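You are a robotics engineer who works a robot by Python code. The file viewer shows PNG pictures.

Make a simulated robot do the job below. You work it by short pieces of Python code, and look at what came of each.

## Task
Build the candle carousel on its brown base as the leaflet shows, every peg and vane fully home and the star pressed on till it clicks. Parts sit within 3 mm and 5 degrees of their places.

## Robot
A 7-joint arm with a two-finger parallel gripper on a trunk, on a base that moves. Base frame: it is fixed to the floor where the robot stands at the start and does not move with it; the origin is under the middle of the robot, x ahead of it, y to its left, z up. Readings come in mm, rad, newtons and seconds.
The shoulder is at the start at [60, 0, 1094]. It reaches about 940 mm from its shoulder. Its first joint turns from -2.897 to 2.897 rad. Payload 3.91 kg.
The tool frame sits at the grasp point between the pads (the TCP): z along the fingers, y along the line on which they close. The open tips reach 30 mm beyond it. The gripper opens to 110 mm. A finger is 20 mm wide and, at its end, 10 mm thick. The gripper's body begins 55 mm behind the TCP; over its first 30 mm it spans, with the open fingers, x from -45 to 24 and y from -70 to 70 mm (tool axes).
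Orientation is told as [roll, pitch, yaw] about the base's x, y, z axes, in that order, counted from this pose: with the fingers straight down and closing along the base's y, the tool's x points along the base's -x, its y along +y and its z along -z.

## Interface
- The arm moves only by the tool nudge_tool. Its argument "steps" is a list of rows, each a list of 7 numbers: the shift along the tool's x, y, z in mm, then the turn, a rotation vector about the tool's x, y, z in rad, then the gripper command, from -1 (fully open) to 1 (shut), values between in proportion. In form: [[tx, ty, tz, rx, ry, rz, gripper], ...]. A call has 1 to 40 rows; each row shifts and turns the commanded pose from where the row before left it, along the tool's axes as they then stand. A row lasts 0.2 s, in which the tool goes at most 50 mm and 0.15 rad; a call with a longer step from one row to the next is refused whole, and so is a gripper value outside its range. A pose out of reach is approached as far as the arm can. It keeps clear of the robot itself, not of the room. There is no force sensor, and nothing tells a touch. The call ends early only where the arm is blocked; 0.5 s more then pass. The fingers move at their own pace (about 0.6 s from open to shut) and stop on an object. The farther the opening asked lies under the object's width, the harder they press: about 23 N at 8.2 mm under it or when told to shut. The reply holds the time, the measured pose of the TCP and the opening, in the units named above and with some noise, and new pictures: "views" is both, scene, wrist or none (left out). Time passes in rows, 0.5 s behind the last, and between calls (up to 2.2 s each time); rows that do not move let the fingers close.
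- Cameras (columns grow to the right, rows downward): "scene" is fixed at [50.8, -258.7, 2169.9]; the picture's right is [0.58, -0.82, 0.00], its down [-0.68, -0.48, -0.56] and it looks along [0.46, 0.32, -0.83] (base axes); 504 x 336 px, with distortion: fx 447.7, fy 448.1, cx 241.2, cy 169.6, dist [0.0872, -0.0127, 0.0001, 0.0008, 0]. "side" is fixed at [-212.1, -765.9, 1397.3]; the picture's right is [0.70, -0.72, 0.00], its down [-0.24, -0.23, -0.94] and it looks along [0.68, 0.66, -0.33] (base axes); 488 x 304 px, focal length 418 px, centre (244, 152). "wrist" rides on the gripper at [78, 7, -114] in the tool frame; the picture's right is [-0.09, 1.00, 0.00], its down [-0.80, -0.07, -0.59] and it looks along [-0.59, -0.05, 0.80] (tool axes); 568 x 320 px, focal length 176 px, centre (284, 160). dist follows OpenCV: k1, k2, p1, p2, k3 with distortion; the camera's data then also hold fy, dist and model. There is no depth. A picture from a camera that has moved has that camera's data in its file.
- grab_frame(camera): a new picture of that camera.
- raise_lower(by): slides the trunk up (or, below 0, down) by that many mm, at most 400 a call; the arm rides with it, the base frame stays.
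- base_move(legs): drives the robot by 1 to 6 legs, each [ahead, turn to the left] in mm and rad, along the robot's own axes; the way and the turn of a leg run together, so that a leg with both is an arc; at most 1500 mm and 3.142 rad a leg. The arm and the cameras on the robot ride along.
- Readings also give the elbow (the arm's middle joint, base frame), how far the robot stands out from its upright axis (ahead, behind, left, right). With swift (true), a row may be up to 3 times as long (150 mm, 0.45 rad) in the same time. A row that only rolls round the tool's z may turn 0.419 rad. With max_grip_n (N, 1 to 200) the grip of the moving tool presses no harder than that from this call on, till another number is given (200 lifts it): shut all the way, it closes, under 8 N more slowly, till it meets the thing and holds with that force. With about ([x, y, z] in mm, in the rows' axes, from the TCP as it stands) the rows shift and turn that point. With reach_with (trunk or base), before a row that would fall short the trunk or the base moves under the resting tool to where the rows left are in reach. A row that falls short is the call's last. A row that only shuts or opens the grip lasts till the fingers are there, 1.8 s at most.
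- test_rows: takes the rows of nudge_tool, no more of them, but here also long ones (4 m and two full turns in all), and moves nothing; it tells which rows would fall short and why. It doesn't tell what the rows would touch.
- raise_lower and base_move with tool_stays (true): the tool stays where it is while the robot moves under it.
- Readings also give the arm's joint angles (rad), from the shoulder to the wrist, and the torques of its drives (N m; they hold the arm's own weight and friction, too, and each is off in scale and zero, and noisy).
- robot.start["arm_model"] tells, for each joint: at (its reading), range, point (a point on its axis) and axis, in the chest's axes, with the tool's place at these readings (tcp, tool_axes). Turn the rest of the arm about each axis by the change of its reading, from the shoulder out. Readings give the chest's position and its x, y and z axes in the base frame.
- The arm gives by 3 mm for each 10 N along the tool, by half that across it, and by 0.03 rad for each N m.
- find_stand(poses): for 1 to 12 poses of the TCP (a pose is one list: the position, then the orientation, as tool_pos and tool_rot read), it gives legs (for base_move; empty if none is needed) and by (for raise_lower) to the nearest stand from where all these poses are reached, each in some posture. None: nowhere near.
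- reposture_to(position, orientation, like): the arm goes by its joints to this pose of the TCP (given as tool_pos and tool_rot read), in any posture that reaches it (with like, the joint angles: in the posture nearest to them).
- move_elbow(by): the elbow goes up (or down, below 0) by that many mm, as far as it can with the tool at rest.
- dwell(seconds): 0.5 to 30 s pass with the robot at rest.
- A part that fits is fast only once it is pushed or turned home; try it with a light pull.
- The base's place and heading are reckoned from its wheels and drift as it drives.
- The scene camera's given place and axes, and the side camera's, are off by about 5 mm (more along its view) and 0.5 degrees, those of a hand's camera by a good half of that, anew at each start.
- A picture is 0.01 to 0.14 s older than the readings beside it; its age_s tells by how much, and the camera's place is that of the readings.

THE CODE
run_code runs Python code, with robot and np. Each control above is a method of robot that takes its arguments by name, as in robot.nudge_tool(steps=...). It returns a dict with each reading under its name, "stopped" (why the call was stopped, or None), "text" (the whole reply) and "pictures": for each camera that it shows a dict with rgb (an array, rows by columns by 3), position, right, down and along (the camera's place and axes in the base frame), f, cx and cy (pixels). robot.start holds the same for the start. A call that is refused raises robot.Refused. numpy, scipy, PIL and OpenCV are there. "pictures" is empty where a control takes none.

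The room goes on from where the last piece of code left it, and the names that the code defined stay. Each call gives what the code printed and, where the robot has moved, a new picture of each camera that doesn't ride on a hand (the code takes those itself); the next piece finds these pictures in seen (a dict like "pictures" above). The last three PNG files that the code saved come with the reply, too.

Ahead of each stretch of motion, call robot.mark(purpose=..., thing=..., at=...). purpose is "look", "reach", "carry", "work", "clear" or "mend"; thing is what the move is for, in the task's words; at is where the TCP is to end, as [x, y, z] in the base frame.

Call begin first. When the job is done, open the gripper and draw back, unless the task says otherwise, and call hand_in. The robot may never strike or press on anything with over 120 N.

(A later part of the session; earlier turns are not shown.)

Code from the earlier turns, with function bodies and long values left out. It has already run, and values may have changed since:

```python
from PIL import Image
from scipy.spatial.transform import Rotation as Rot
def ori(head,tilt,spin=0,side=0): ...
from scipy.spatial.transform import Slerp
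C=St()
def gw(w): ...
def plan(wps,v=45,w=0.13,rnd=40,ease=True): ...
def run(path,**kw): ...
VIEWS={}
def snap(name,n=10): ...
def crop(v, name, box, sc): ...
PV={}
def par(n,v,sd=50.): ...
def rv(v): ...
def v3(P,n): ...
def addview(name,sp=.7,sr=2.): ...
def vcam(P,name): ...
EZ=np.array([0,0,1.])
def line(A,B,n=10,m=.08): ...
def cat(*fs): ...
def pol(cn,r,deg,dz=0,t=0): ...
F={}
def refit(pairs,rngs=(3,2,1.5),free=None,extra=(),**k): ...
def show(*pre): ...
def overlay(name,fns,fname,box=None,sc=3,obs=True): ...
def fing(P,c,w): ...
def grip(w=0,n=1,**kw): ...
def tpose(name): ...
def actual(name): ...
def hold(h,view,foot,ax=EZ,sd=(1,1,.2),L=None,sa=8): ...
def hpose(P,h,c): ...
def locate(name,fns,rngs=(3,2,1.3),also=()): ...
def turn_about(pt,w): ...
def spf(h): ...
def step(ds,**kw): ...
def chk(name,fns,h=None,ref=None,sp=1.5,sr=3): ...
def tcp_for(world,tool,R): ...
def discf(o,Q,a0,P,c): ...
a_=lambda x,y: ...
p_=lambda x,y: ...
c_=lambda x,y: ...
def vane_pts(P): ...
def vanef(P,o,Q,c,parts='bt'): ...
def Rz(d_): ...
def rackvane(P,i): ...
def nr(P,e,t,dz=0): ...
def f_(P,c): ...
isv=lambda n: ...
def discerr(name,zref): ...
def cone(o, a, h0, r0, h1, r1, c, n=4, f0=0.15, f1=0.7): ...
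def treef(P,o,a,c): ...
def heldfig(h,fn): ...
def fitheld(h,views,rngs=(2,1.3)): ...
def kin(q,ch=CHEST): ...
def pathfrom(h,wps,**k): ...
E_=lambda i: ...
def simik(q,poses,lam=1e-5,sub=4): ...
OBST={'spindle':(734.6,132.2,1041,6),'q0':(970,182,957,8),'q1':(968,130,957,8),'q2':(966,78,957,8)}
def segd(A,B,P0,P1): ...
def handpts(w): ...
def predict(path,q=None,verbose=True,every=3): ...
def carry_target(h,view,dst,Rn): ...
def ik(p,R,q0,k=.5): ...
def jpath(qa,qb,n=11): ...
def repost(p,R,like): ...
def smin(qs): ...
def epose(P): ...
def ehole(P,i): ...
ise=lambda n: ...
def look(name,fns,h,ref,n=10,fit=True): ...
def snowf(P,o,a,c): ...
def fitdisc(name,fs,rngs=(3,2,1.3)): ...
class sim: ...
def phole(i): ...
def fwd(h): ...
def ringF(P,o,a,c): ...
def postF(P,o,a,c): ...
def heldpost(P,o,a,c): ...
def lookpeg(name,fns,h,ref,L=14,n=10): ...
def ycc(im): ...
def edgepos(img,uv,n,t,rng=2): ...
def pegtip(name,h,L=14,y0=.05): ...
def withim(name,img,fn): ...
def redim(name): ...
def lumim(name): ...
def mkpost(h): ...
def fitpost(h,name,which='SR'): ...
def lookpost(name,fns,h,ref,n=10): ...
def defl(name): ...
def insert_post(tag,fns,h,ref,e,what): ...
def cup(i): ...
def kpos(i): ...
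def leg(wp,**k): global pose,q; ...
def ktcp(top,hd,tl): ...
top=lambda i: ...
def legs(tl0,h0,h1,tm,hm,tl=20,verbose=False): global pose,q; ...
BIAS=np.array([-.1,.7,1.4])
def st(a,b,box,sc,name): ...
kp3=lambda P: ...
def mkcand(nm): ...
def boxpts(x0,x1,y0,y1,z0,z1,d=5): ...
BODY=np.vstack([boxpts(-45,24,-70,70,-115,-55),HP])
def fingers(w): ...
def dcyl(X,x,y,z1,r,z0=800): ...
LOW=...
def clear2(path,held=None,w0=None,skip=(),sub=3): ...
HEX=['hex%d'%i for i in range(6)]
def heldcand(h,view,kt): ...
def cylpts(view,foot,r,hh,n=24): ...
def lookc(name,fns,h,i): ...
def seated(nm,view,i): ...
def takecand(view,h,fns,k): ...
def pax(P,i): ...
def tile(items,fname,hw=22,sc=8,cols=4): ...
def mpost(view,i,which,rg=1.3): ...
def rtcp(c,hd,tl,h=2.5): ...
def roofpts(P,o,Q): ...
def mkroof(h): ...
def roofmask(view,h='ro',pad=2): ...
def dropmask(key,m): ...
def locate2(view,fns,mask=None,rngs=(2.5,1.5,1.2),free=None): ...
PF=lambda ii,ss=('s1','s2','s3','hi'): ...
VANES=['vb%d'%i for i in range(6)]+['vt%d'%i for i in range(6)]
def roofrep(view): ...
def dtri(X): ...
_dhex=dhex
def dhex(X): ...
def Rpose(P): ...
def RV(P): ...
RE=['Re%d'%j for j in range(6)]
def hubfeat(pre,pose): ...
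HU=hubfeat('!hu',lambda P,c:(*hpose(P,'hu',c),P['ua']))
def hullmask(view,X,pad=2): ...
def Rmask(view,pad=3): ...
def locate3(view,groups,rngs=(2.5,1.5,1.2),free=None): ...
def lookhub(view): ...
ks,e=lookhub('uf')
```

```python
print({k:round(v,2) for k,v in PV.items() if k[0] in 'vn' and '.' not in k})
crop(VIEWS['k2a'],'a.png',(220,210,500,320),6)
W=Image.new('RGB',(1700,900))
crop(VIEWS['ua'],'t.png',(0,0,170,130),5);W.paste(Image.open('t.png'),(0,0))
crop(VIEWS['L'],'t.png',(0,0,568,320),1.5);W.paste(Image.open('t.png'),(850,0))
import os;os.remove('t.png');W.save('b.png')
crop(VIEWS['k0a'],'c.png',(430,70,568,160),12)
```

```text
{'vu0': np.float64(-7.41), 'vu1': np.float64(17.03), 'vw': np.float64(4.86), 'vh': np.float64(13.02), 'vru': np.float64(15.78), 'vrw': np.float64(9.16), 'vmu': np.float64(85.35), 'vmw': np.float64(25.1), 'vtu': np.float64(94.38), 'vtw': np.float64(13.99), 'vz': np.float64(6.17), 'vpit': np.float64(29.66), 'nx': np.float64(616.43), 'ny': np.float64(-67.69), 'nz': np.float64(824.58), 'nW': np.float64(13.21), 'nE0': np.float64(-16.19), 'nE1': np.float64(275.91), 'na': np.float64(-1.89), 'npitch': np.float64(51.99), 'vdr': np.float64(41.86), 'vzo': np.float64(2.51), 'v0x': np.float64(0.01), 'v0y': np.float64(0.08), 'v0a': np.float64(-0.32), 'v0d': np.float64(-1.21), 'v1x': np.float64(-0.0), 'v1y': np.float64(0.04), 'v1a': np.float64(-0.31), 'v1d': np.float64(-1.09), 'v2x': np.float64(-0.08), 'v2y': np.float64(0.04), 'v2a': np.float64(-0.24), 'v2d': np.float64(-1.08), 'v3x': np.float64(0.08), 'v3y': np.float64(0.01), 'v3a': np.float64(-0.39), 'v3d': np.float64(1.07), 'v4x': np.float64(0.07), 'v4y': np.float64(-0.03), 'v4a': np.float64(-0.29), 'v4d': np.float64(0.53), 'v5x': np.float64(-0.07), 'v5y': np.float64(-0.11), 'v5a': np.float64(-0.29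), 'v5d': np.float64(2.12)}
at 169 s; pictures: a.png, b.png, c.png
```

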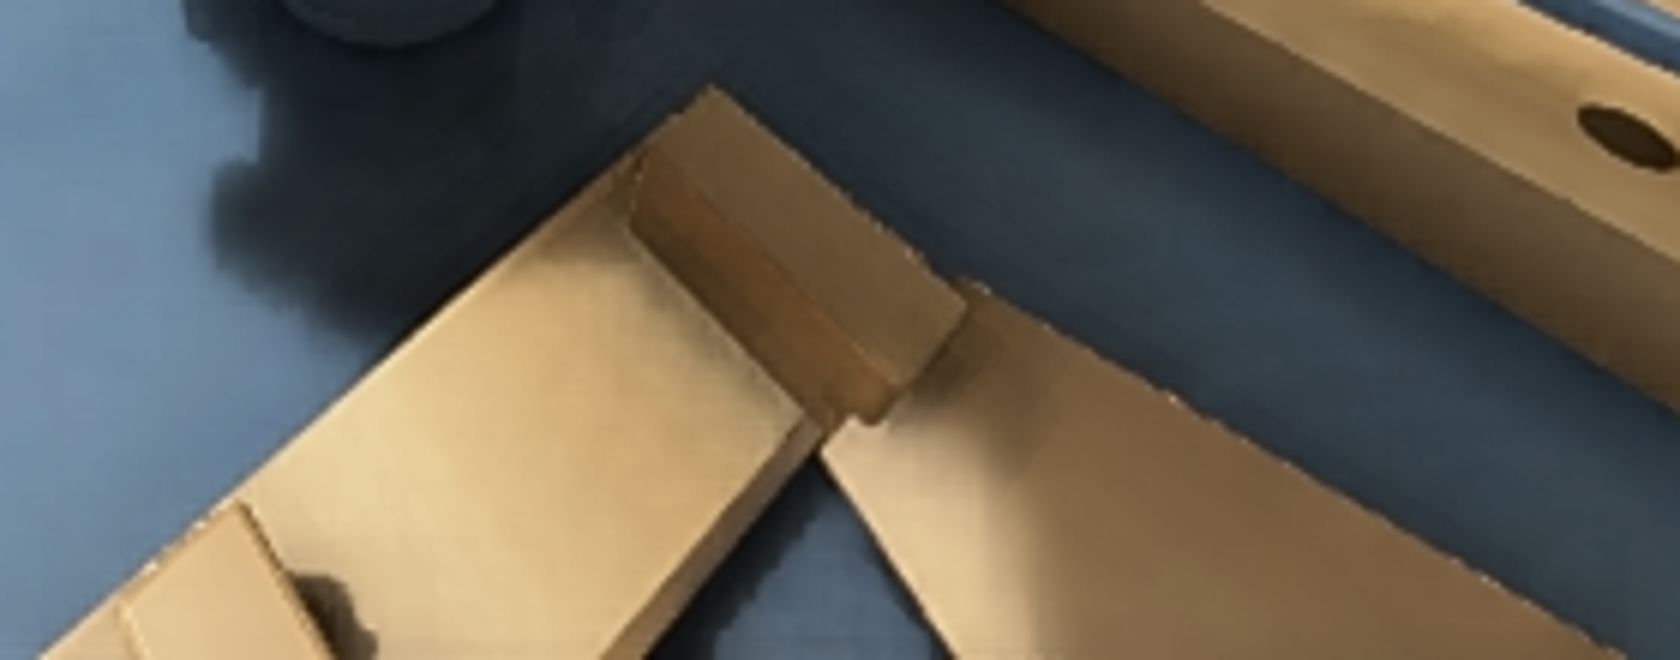

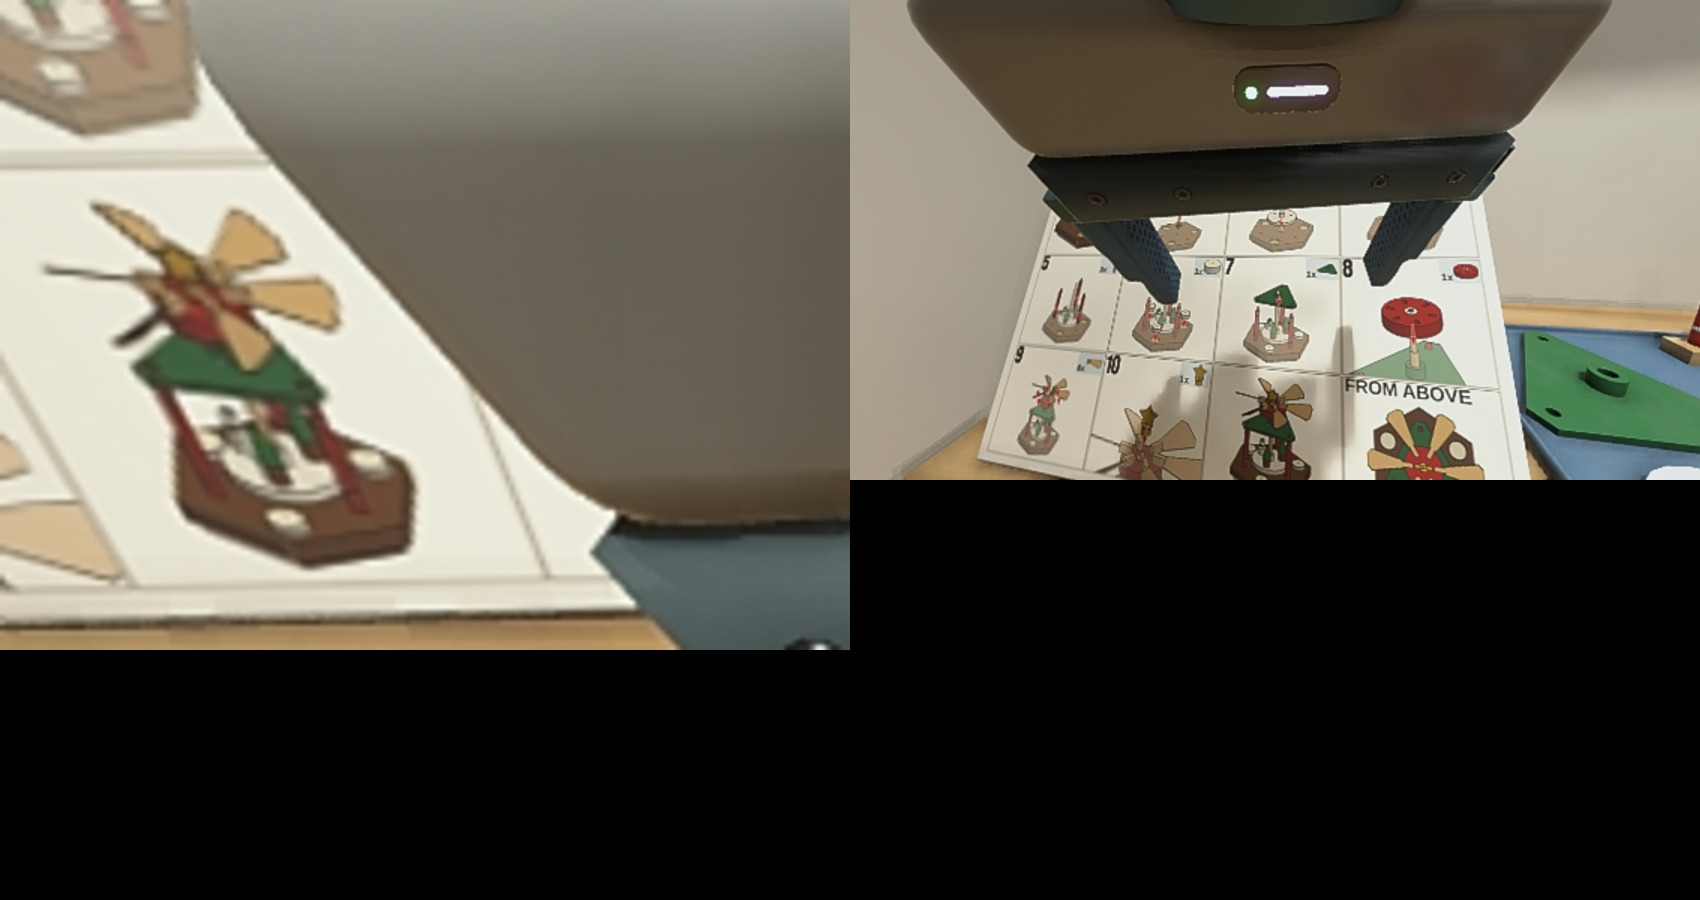

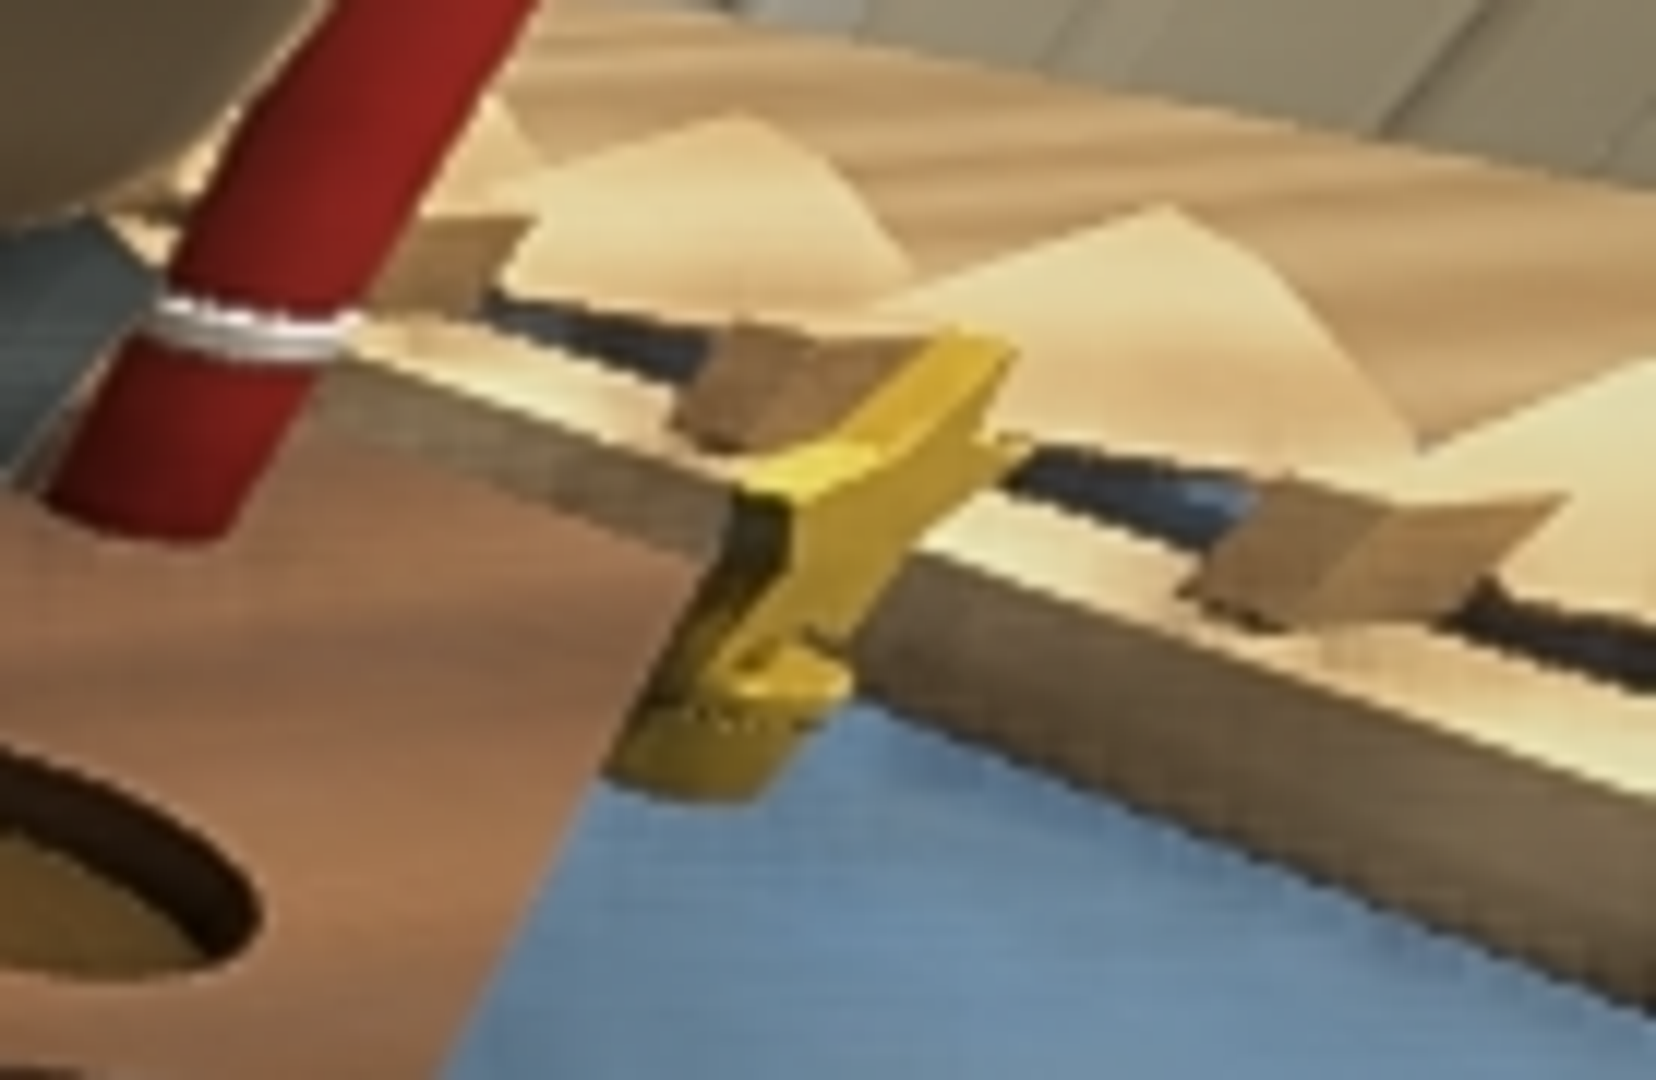

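```python
HUBO=np.array([734.7,132.05,1027.5]);HUBA=-31.7
def vframe(i):
    o,Q=rackvane(PV,i);return o+Q@np.array([0,0,-2.]),Q
def vtool(o,Q,mode,u=2.,h=2.5):
    R=Q@ori(0 if mode=='B' else 180,0);return o+Q@np.array([u,0,h+30]),R
def vcloud():
    bl,tp=vane_pts(PV);bl=bl+[0,0,2];B=np.vstack([np.linspace(bl[j],bl[(j+1)%6],12) for j in range(6)]+[np.linspace((bl[0]+bl[5])/2,(bl[2]+bl[3])/2,12)])
    return np.vstack([B,B-[0,0,2.5],boxpts(-7.4,17,-4.9,4.9,0,15,5),boxpts(-5,5,-2.5,2.5,-16,0,4)])
VC=vcloud()
def slotframe(d,o=None): return pol(HUBO if o is None else o,30,d),Rz(d)
from scipy.spatial import cKDTree
PLACED={};INRACK=set(range(6))
def clear3(path,held=None,w0=None,skipv=None,sub=3,skip=(),placed=None,inrack=None):
    placed=PLACED if placed is None else placed;inrack=INRACK if inrack is None else inrack
    cl={'slot%d'%round(d):cKDTree(o+VC@Q.T) for d,(o,Q) in placed.items()}
    cl.update({'v%d'%i:cKDTree(vframe(i)[0]+VC@vframe(i)[1].T) for i in inrack if i!=skipv})
    best={};prev=(C.p,C.R)
    for p,R,g in path:
        w=(1-g)/2*110 if w0 is None else w0
        sl=Slerp([0,1],Rot.from_matrix([prev[1],R]))
        for t in np.arange(1,sub+1)/sub:
            pp=prev[0]*(1-t)+p*t;RR=sl(t).as_matrix()
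            sets={'body':BODY2,'fing':fingers(w)}
            if held is not None: sets['held']=held
            for sn,S in sets.items():
                X=pp+S@RR.T
                ds={k:dcyl(X,*o) for k,o in OBST.items() if k not in skip};ds['base']=_dhex(X);ds['roof']=dtri(X);ds['hub']=dcyl(X,HUBO[0],HUBO[1],1027.5,42,1008)
                if 'star' not in skip: ds['star']=dcyl(X,*LOW['star'])
                for k,t_ in cl.items(): ds[k]=t_.query(X,distance_upper_bound=60)[0].min()
                for k,d in ds.items(): best[(sn,k)]=min(best.get((sn,k),1e9),d)
        prev=(p,R)
    print('  clear',{'%s/%s'%k:float(round(v,1)) for k,v in sorted(best.items(),key=lambda t:t[1]) if v<25})
ang=np.linspace(0,2*np.pi,36,endpoint=False)
BODY2=np.vstack([BODY,boxpts(58,104,-12,26,-145,-98,6),boxpts(24,104,-25,35,-150,-118,6)]+[np.c_[52*np.cos(ang),52*np.sin(ang),np.full(36,z)] for z in np.arange(-260,-115,8)])
def yawR(R,deg): return Rz(deg)@R
def hdof(R): f=-R[:,0];return np.degrees(np.arctan2(f[1],f[0]))
def path_fetch(i,mode,h0,rise=42,w=22,wrel=17):
    o,Q=vframe(i);t,R=vtool(o,Q,mode);t=t-BIAS;h1=-91.9 if mode=='B' else 88.1
    back=np.array([0,-14 if mode=='B' else 0,0])
    a=C.p+EZ*rise;b=np.array([t[0],t[1]+back[1]+8,1095.]);c=t+EZ*45+back*.6
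    H=lambda f:ori(h0+(h1-h0)*f,0)
    return plan([(a,None,wrel),((a+b)/2+EZ*4,H(.42),w),(b,H(.85),w),(c,R),(t+EZ*17,),(t,)],v=[22,45,45,45,25,12],rnd=[14,40,60,15,0,0])
def path_place(t,R,h0,h1,mode):
    back=np.array([0,-14 if mode=='B' else 0,0])
    H=lambda f:ori(h0+(h1-h0)*f,0)
    b=C.p+back+np.array([0,8,0]);b[2]=1105;d=t.copy();d[2]=1105
    return plan([(C.p+EZ*22+np.array([0,-.3,0]),),(C.p+EZ*50+back*.6,),(b,H(.35)),((b+d)/2+EZ*4,H(.7)),(d,R),(t+EZ*6,),(t,)],v=[11,25,45,45,45,18,8],rnd=[0,15,50,40,14,0,0])
SEQ=[(0,'B',28.3),(1,'A',148.3),(2,'B',-31.7),(3,'B',-151.7),(4,'B',-91.7),(5,'B',88.3)]
q=C.last['joint angles'];pose=(C.p+EZ*3,C.R);h=-8.7;pl={};ir=set(range(6))
for i,mode,d in SEQ:
    with sim(*pose):
        pa=path_fetch(i,mode,h,wrel=96 if i==0 else 17);qs=simik(q,[(a,b) for a,b,_ in pa]);q=qs[-1];print('fetch',i,len(pa),q.round(2),round(smin(qs),2));clear3(pa,skipv=i,placed=pl,inrack=ir,sub=2)
    h=-91.9 if mode=='B' else 88.1;h1=d if mode=='B' else d-180;ir.discard(i)
    o,Q=vframe(i);t,R=vtool(o,Q,mode);held=(o+VC@Q.T-t)@R
    t1,R1=vtool(*slotframe(d),mode)
    with sim(pa[-1][0],pa[-1][1]):
        pb=path_place(t1+EZ*19,R1,h,h1,mode);qs=simik(q,[(a,b) for a,b,_ in pb]+[(t1,R1)]);q=qs[-1];print('place',d,len(pb),q.round(2),round(smin(qs),2));clear3(pb,held,10,placed=pl,inrack=ir,sub=2)
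    pl[d]=slotframe(d);pose=(t1,R1);h=h1
```

```text
fetch 0 20 [0.22 0.61 0.02 2.23 0.1  0.31 1.3 ] 0.19
  clear {'fing/hub': 5.2, 'fing/spindle': 10.5, 'fing/v1': 23.1}
place 28.3 23 [ 0.02  0.56  0.42  1.56 -0.25  1.08 -0.03] 0.17
  clear {'held/hub': 3.0, 'held/spindle': 16.7, 'fing/spindle': 18.4, 'fing/hub': 21.5, 'held/v1': 24.4}
fetch 1 17 [ 0.49  0.71  0.36  2.07 -0.46  0.45 -1.32] 0.17
  clear {'fing/slot28': 3.6, 'fing/hub': 7.3, 'fing/spindle': 17.5, 'fing/star': 22.0, 'fing/v2': 23.0}
place 148.3 23 [-0.06  0.41  0.32  1.77 -0.15  0.98  0.99] 0.19
  clear {'held/hub': 3.0, 'held/spindle': 17.3, 'fing/spindle': 18.2, 'fing/hub': 21.5, 'fing/star': 21.7, 'held/star': 22.9, 'held/v2': 24.4}
fetch 2 17 [0.2  0.75 0.04 1.88 0.03 0.52 1.41] 0.19
  clear {'fing/slot148': 3.6, 'fing/hub': 7.3, 'fing/spindle': 17.4, 'body/roof': 22.7, 'fing/v3': 23.2, 'fing/star': 24.0}
place -31.7 16 [ 0.    0.52  0.3   1.6  -0.17  1.05  0.9 ] 0.18
  clear {'held/hub': 3.0, 'fing/slot28': 9.4, 'held/slot28': 14.7, 'held/spindle': 17.6, 'fing/spindle': 18.5, 'fing/hub': 21.5, 'body/roof': 23.7, 'held/v3': 24.5}
fetch 3 17 [0.19 0.83 0.04 1.69 0.02 0.63 1.44] 0.18
  clear {'fing/slot-32': 3.6, 'fing/slot28': 4.9, 'fing/hub': 7.3, 'fing/spindle': 17.7, 'fing/v4': 23.1}
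place -151.7 16 [-0.32  0.38 -0.1   1.8   0.04  0.96  2.85] 0.18
  clear {'held/hub': 3.0, 'fing/slot148': 9.4, 'held/slot148': 14.7, 'held/spindle': 17.5, 'fing/spindle': 18.3, 'fing/hub': 21.5, 'held/v4': 24.4}
fetch 4 17 [0.18 0.93 0.05 1.46 0.   0.75 1.46] 0.16
  clear {'fing/slot-152': 3.6, 'fing/slot148': 4.9, 'fing/hub': 7.3, 'fing/spindle': 17.5, 'fing/v5': 22.9}
place -91.7 15 [-0.12  0.43  0.1   1.72 -0.05  1.    1.84] 0.15
  clear {'held/hub': 3.0, 'fing/slot-32': 9.4, 'fing/slot-152': 9.4, 'held/slot-152': 14.7, 'held/slot-32': 14.7, 'held/spindle': 17.6, 'fing/spindle': 18.5, 'fing/hub': 21.5, 'held/v5': 24.5}
fetch 5 15 [ 0.17  1.05  0.06  1.2  -0.01  0.9   1.47] 0.12
  clear {'fing/slot-92': 3.6, 'fing/slot-152': 4.9, 'fing/slot-32': 4.9, 'fing/hub': 7.3, 'fing/spindle': 17.7}
place 88.3 31 [ 0.24  0.59  0.79  1.65 -0.46  1.1  -0.86] 0.12
  clear {'held/hub': 3.0, 'fing/slot148': 9.4, 'fing/slot28': 9.4, 'held/slot28': 14.7, 'held/slot148': 14.7, 'held/slot-32': 15.2, 'held/spindle': 16.7, 'fing/spindle': 18.2, 'fing/hub': 21.5, 'held/slot-92': 23.0}
at 169 s; pictures: none, as the robot has not moved
```

```python
robot.mark(purpose='clear',thing='red hub',at=[float(x) for x in C.p+EZ*45])
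p0=C.p.copy()
run([(p0+EZ*2.5,C.R,gw(96)),(p0+EZ*3.3,C.R,gw(96))])
snap('ug',12);addview('ug',1.5,3)
HUBX=lambda:np.vstack([np.c_[42*np.cos(ang),42*np.sin(ang),np.full(36,z)]+HUBO for z in(0,-19.5)])
mh=hullmask('ug',HUBX(),3)
ks=locate3('ug',[(RE,mh),(['hex1','hex2','hex3','hex4']+VANES,mh|Rmask('ug'))])
def newhub(n,like=None,sd=(.7,.7,.3,3.,15)):
    v0=[734.7,132.05,1027.5,-31.7,0,0] if like is None else [PV[like+k] for k in 'xyzapq']
    for k,x,s in zip('xyzapq',v0,[sd[0],sd[1],sd[2],sd[3],sd[4],sd[4]]): par(n+k,x,s)
    return hubfeat(n+'_',lambda P,c:hubpose(P,n))
def hubpose(P,n):
    Q=rv(np.array([-P[n+'q'],P[n+'p'],0])*1e-3);return v3(P,n),Q@EZ,Q,P[n+'a']
isn=lambda n:(lambda k:k.startswith(n) and len(k)==len(n)+1)
HG=newhub('HG');print(refit([('ug',f) for f in HG[:7]],(2,1.3),free=isn('HG')));print({k:round(float(PV['HG'+k]),2) for k in 'xyzapq'})
overlay('ug',[k[1] for k in ks]+HG,'a.png',(160,120,440,320),6,obs=False)
```

```text
t 169.3 cmd [ 734.15  131.27 1045.18] meas-cmd [ 0.15 -1.07  1.52] fk-cmd [-0.55  0.41  1.39] drot(mrad) [4. 2. 4.] w 96.6 stop None
   q [-0.023, 0.483, 0.312, 1.703, -0.168, 0.983, 0.543] tau [-0.31, -18.7, 0.82, -7.58, 0.19, -0.05, 0.04] chest [175.9, -0.0, 1094.9]
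(258, 0.165)
ug actual-cmd [0.55 0.46 0.76] rot mrad [3.9 1.1 3.2]
(177, 0.197)
{'x': 734.14, 'y': 132.04, 'z': 1027.38, 'a': -31.77, 'p': 0.57, 'q': -1.61}
at 169 s; pictures: scene, side, a.png
```

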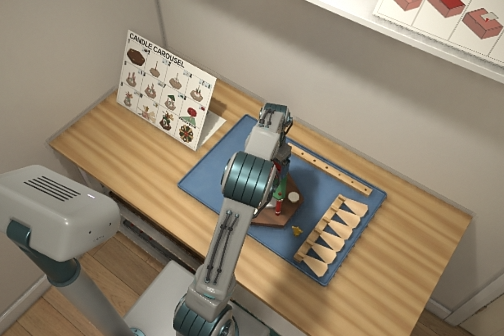

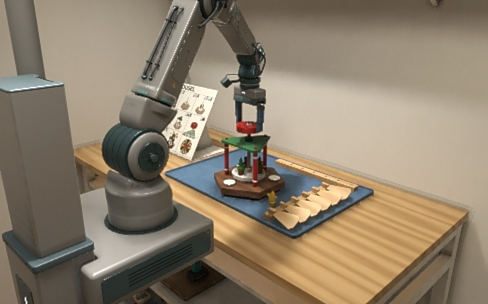

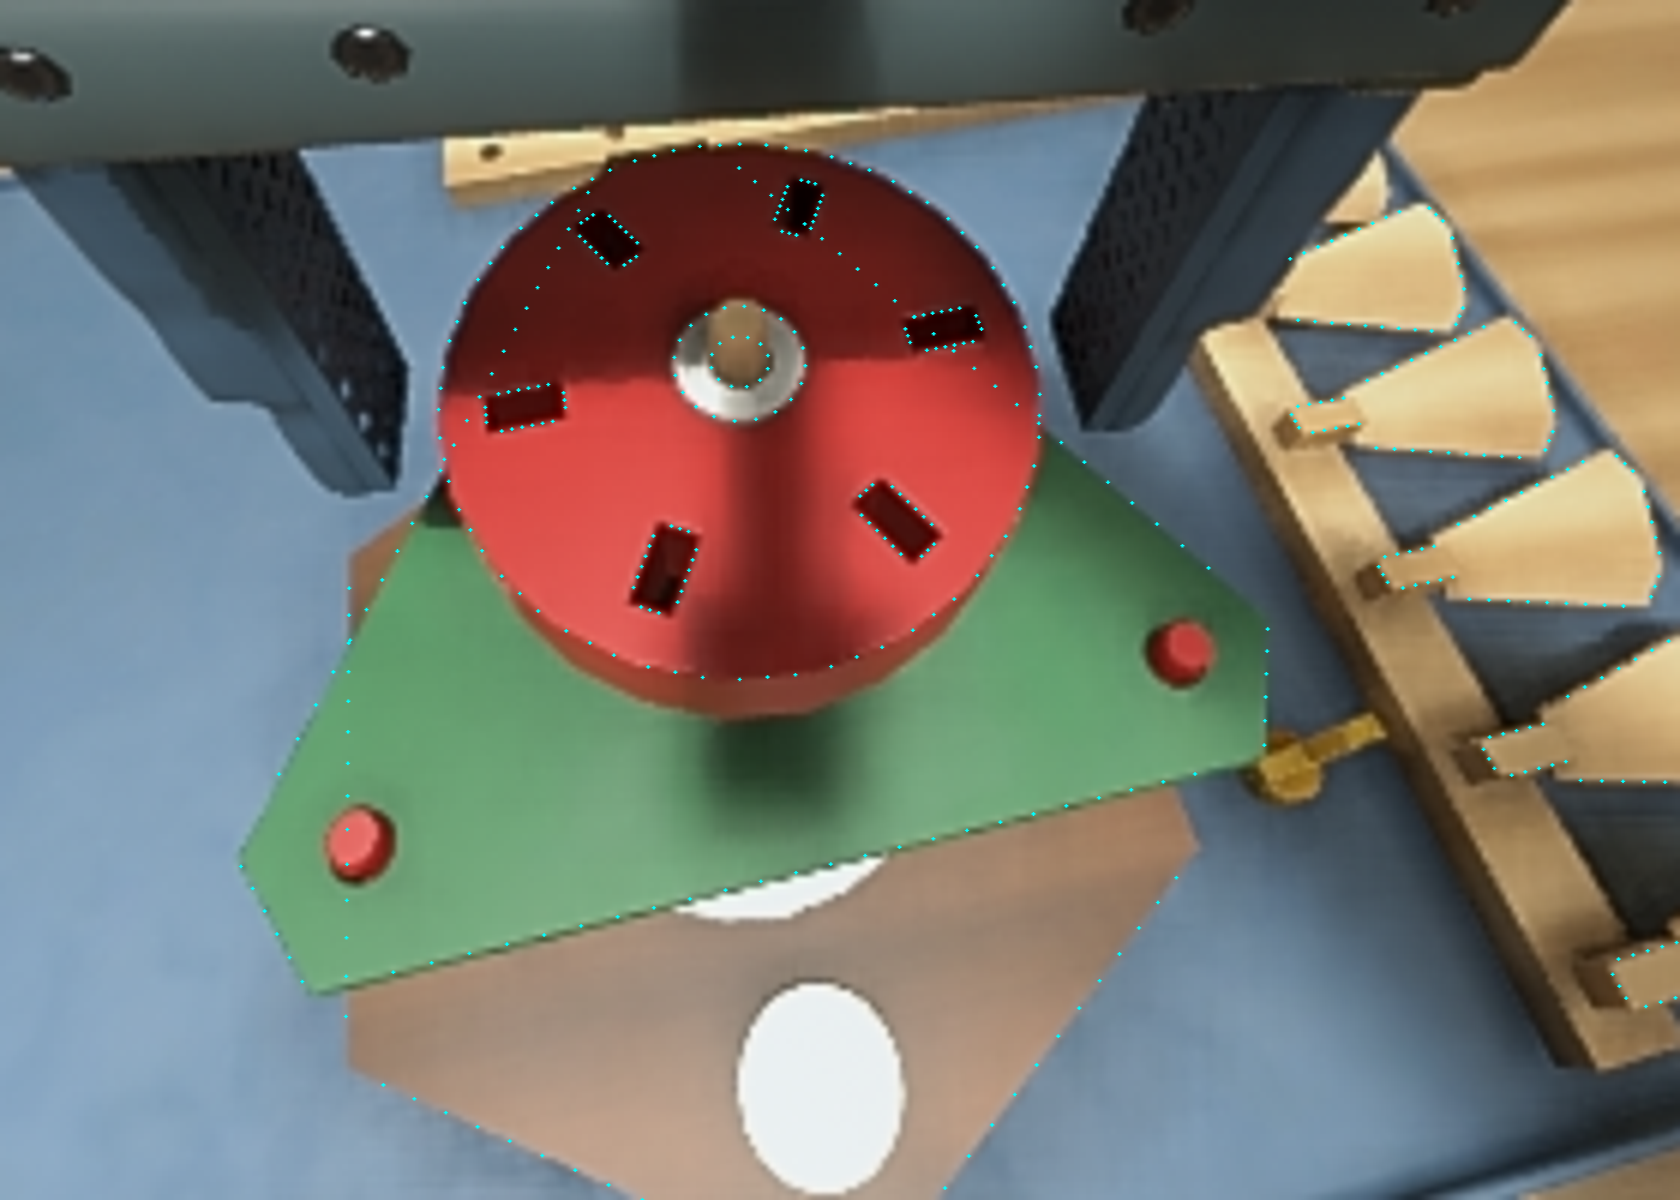

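```python
HUBO=v3(PV,'HG').copy()
pa=path_fetch(0,'B',-8.7,rise=42,wrel=96);clear3(pa,skipv=0)
robot.mark(purpose='reach',thing='vane 1',at=[float(x) for x in pa[-1][0]])
run(pa)
snap('v0a',12);addview('v0a',1.5,3)
RK=['nl','nlb','nr','ne0','ne1','nl5']
overlay('v0a',VANES+RK+HEX,'a.png',(0,60,568,320),3,obs=False)
crop(VIEWS['v0a'],'b.png',(225,125,345,225),11)
```

```text
clear {'fing/hub': 5.3, 'fing/spindle': 8.8, 'fing/v1': 23.1}
t 173.6 cmd [616.42 -71.54 856.08] meas-cmd [ 0.88 -0.76  0.72] fk-cmd [-1.06  0.53  0.66] drot(mrad) [ 3.  6. -0.] w 21.2 stop None
   q [0.227, 0.611, 0.023, 2.229, 0.093, 0.318, 1.312] tau [-0.23, -17.74, -0.5, -3.46, 0.19, -0.19, 0.01] chest [175.9, -0.1, 1094.8]
at 174 s; pictures: scene, side, a.png, b.png
```

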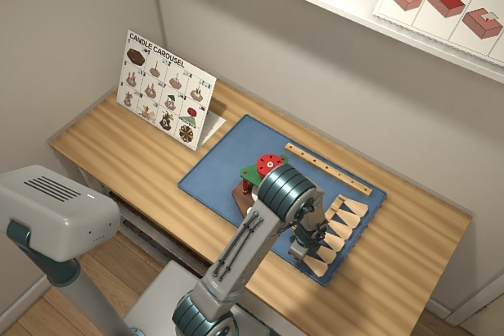

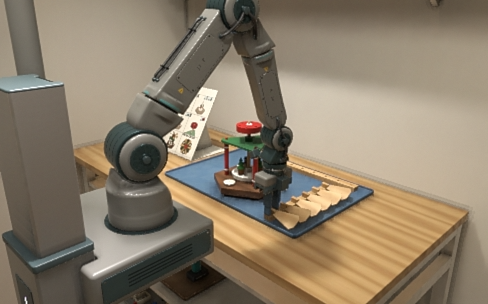

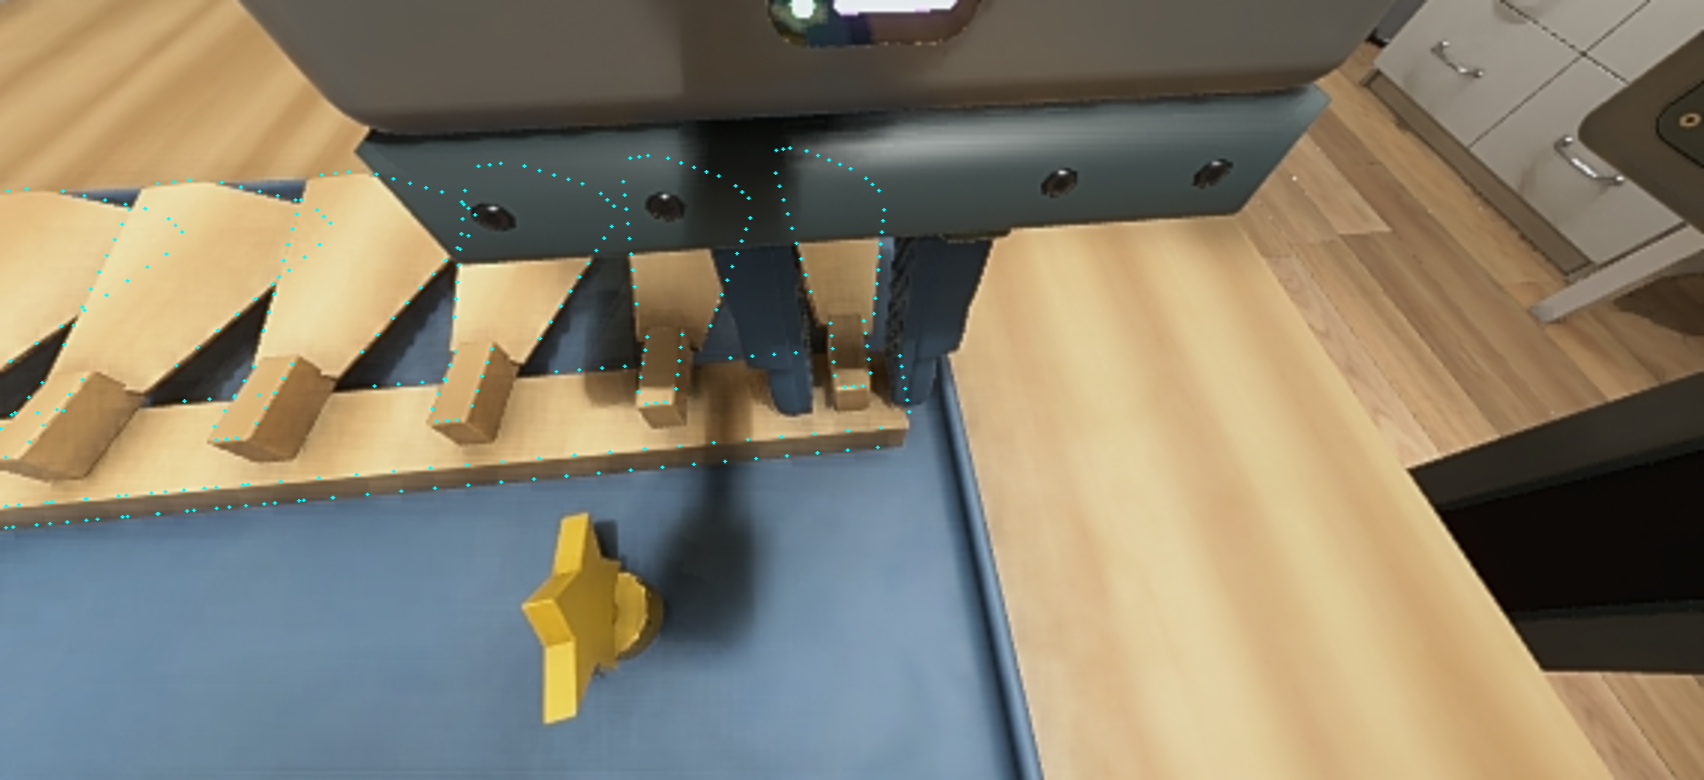

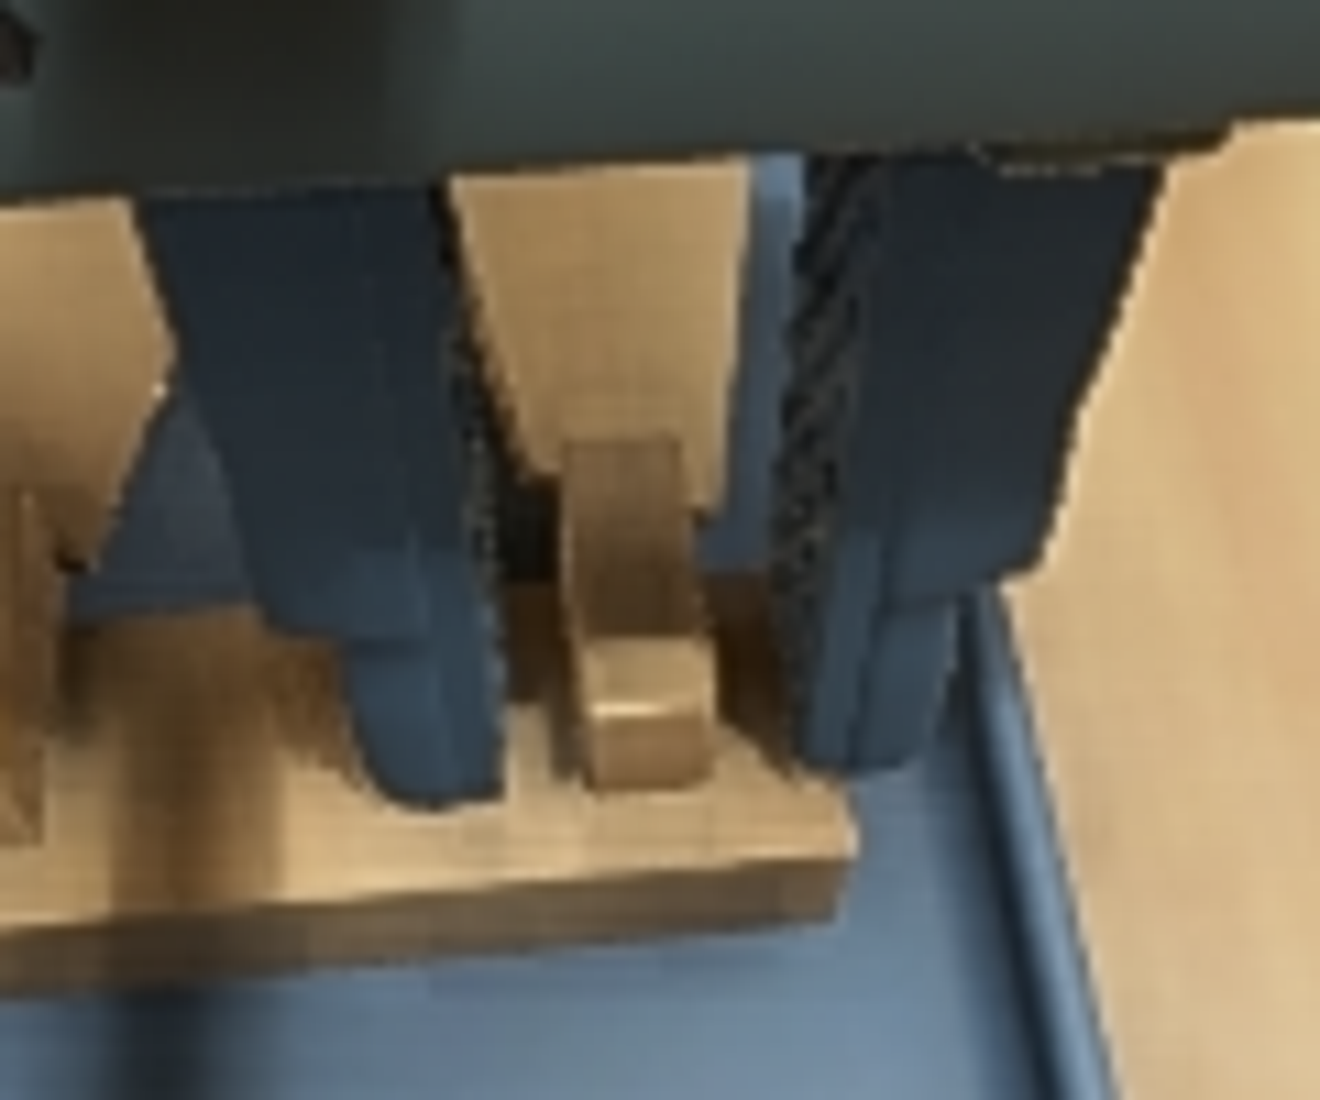

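```python
par('vbo',-2,1)
def blockf(P,o,Q,c,parts):
    u0,u1,w,h,b=P['vu0'],P['vu1'],P['vw'],P['vh'],P['vbo'];X=lambda u,s,z:o+Q@np.array([u,s*w,z]);fs=[]
    if 'e' in parts: fs+=[line(X(u1,-1,h),X(u1,1,h),3,.25)]
    if 'i' in parts: fs+=[line(X(u0,-1,b),X(u0,1,b),3,.25),line(X(u0,-1,b),X(u0,-1,h),3,.25),line(X(u0,1,b),X(u0,1,h),3,.25)]
    if 'r' in parts: fs+=[line(X(u0,-1,b),X(10,-1,b),4,.2)]
    if 'l' in parts: fs+=[line(X(u0,1,b),X(10,1,b),4,.2)]
    return cat(*fs)
for i in range(6):
    for pt_ in 'eirl': F['v%s%d'%(pt_,i)]=(lambda i,pt_:lambda P,c:blockf(P,*rackvane(P,i),c,pt_))(i,pt_)
    F['vB%d'%i]=(lambda i:lambda P,c:(lambda o,Q:(lambda B:cat(line(B[0],B[0]+(B[1]-B[0])*.45,9,.12),line(B[5],B[5]+(B[4]-B[5])*.45,9,.12)))(o+vane_pts(P)[0]@Q.T))(*rackvane(P,i)))(i)
fv=[f%i for i in range(5) for f in('vt%d','ve%d','vi%d','vB%d')]+['vr%d'%i for i in range(1,5)]+['nl','nlb','nr']
locate('v0a',['vt%d'%i for i in range(5)]+['vB%d'%i for i in range(5)]+['nl','nlb'])
locate('k2a',['hex4','hex5','cup2','cupf2','k2'])
prs=[('v0a',f) for f in fv]+[('k2a',f) for f in('hex4','hex5','cup2','cupf2','k2','vt5','ve5','vr5','vB5','vt4','nl5')]
prs+=[(v_,f) for v_ in('ug','uc') for f in VANES[:5]+VANES[6:10]]
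for v_,f in prs:
    if v_=='k2a' and f[0] in 'vn': pass
gl=('vu0','vu1','vw','vh','vbo','vdr','vru','vrw','vz','vpit','nx','ny','nz','nW','na','npitch')
print(refit(prs,(1.5,1.2),free=lambda n:n in gl or n.startswith('v0a.') or (len(n)==3 and n[0]=='v' and n[1].isdigit())));actual('v0a')
print({k:round(float(PV[k]),2) for k in gl})
overlay('v0a',fv,'a.png',(60,130,320,240),7)
overlay('k2a',['vt5','ve5','vr5','vB5','vt4','nl5'],'b.png',(240,210,460,320),7)
```

```text
v0a actual-cmd [-0.34  0.48  0.47] rot mrad [6.2 6.9 0.7]
k2a actual-cmd [-0.21  1.75  1.  ] rot mrad [-1.  -1.3  4. ]
(750, 0.161)
v0a actual-cmd [-0.3   0.82  0.84] rot mrad [4.7 6.7 0.6]
{'vu0': -7.44, 'vu1': 17.25, 'vw': 4.94, 'vh': 13.12, 'vbo': -0.98, 'vdr': 48.05, 'vru': 15.58, 'vrw': 9.19, 'vz': 6.79, 'vpit': 29.0, 'nx': 616.45, 'ny': -67.34, 'nz': 824.74, 'nW': 13.06, 'na': -1.91, 'npitch': 52.02}
at 174 s; pictures: a.png, b.png
```

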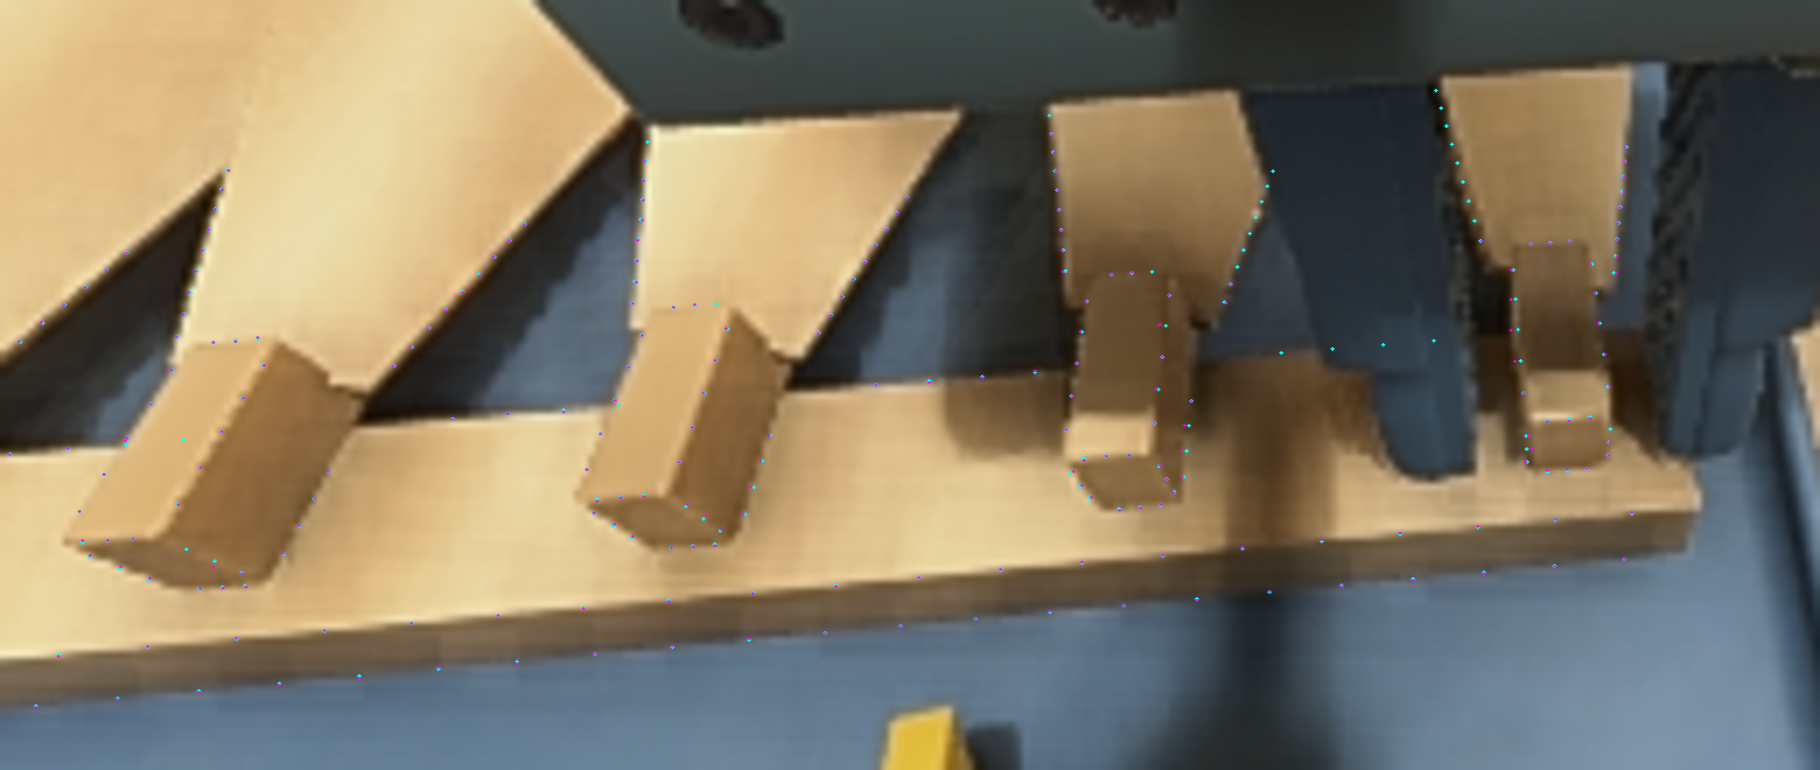

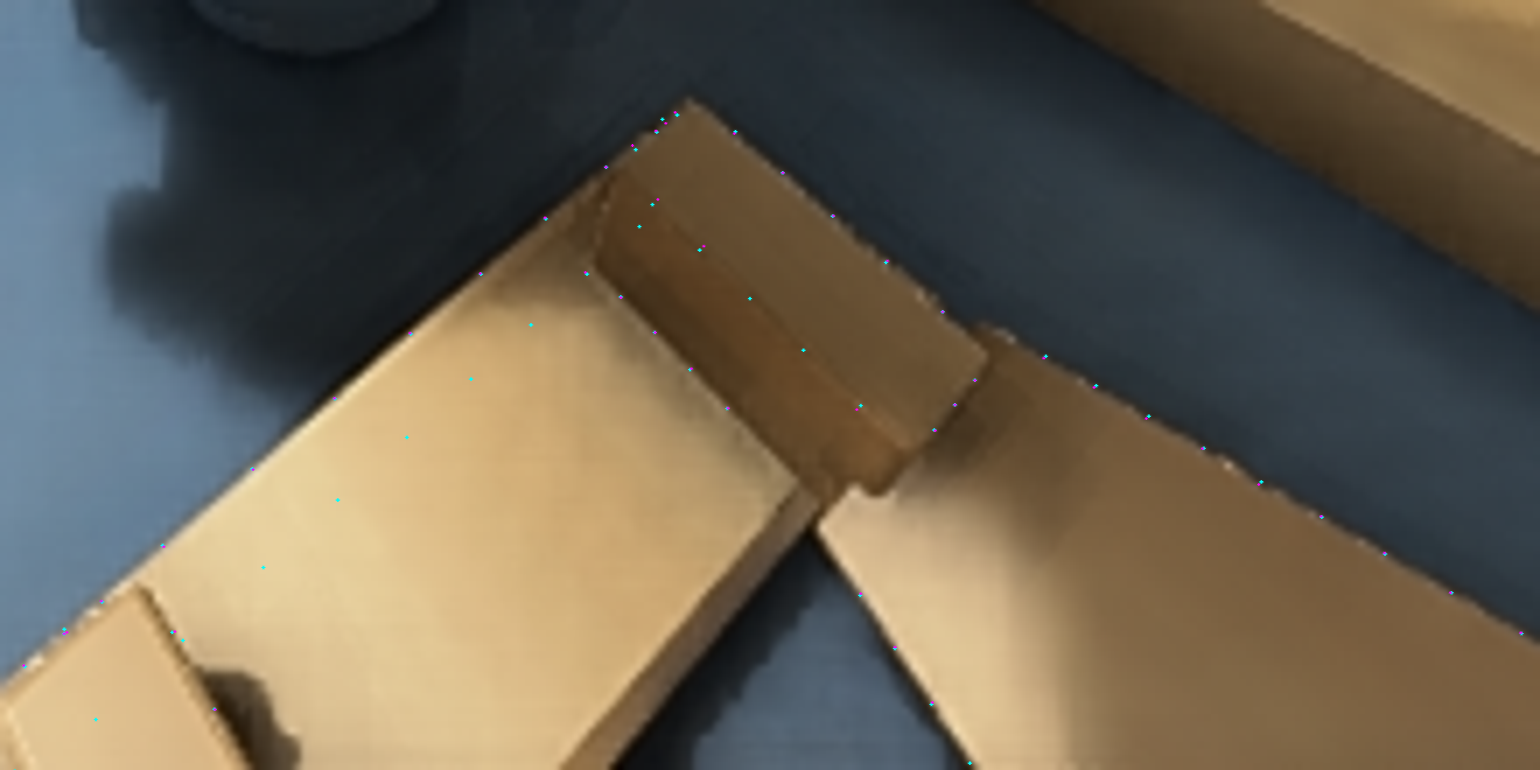

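```python
def vframe(i):
    o,Q=rackvane(PV,i);return o+Q@np.array([0,0,PV['vbo']]),Q
par('tl',15,3);par('tu0',-5,1);par('tu1',5,1);par('tw',2.5,.7)
VH={}
def vpose(P,h,c):
    o,a,Qp=hpose(P,h,c);return o,Qp@VH[h]
def holdvane(h,view,i):
    o,Q=vframe(i);hold(h,view,o,sd=(.6,.4,.3),sa=10);VH[h]=Q
    def loc(P,c):
        o,Q=vpose(P,h,c);return o-Q@np.array([0,0,P['vbo']]),Q
    F['!'+h+'t']=lambda P,c:vanef(P,*loc(P,c),c,'t')
    F['!'+h+'b']=lambda P,c:vanef(P,*loc(P,c),c,'b')
    F['!'+h+'e']=lambda P,c:blockf(P,*loc(P,c),c,'e')
    F['!'+h+'i']=lambda P,c:blockf(P,*loc(P,c),c,'i')
    def tab(P,c,k):
        o,Q=vpose(P,h,c);X=lambda u,s,z:o+Q@np.array([u,s*P['tw'],z])
        if k=='S': return cat(line(X(P['tu0'],-1,-P['tl']+2.5),X(P['tu0'],-1,-6.5),4,.05),line(X(P['tu0'],1,-P['tl']+2.5),X(P['tu0'],1,-6.5),4,.05))
        return line(X(P['tu0'],-1,-P['tl']),X(P['tu0'],1,-P['tl']),3,.3)
    F['!'+h+'S']=lambda P,c:tab(P,c,'S');F['!'+h+'T']=lambda P,c:tab(P,c,'T')
def vintool(h,view):
    c=vcam(PV,view);o,Q=vpose(PV,h,c);t=c['R'].T@(o-c['p']);Rl=c['R'].T@Q
    ref=ori(0,0).T if Rl[0,0]<0 else ori(180,0).T
    print('vane origin in tool',t,'rot vs pads mrad',(Rot.from_matrix(Rl@ref.T).as_rotvec()*1e3).round(1));return t,Rl
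grip(0)
snap('v0b',12);addview('v0b',1.5,3)
fv0=[f%i for i in range(1,5) for f in('vt%d','ve%d','vi%d','vB%d','vr%d')]+['nl','nlb','nr']
locate('v0b',fv0)
holdvane('va','v0b',0)
print(refit([('v0b','!va'+k) for k in 'tbei'],(1.5,1.2),free=isn('va')));show('va');vintool('va','v0b')
overlay('v0b',['!va'+k for k in 'tbei'],'b.png',(250,130,320,210),13)
```

```text
t 174.2 cmd [616.42 -71.54 856.08] meas-cmd [ 1.08 -0.66  0.82] fk-cmd [-0.13  0.3   0.94] drot(mrad) [ 3.  6. -0.] w 9.4 stop None
   q [0.227, 0.611, 0.023, 2.227, 0.093, 0.318, 1.312] tau [-0.19, -17.3, -0.42, -3.29, 0.13, -0.12, 0.07] chest [175.8, -0.1, 1094.8]
v0b actual-cmd [-0.01  0.97  1.01] rot mrad [4.2 6.4 0.5]
(33, 0.516)
vax=-0.28(0.13) vay=-0.00(0.17) vaz=-0.11(0.27) vaa=-5.98(8.79) vab=5.38(5.84) vac=7.07(5.21)
vane origin in tool [ 1.94 -0.16 31.05] rot vs pads mrad [-12.3  -4.   -8.3]
at 174 s; pictures: scene, side, b.png
```

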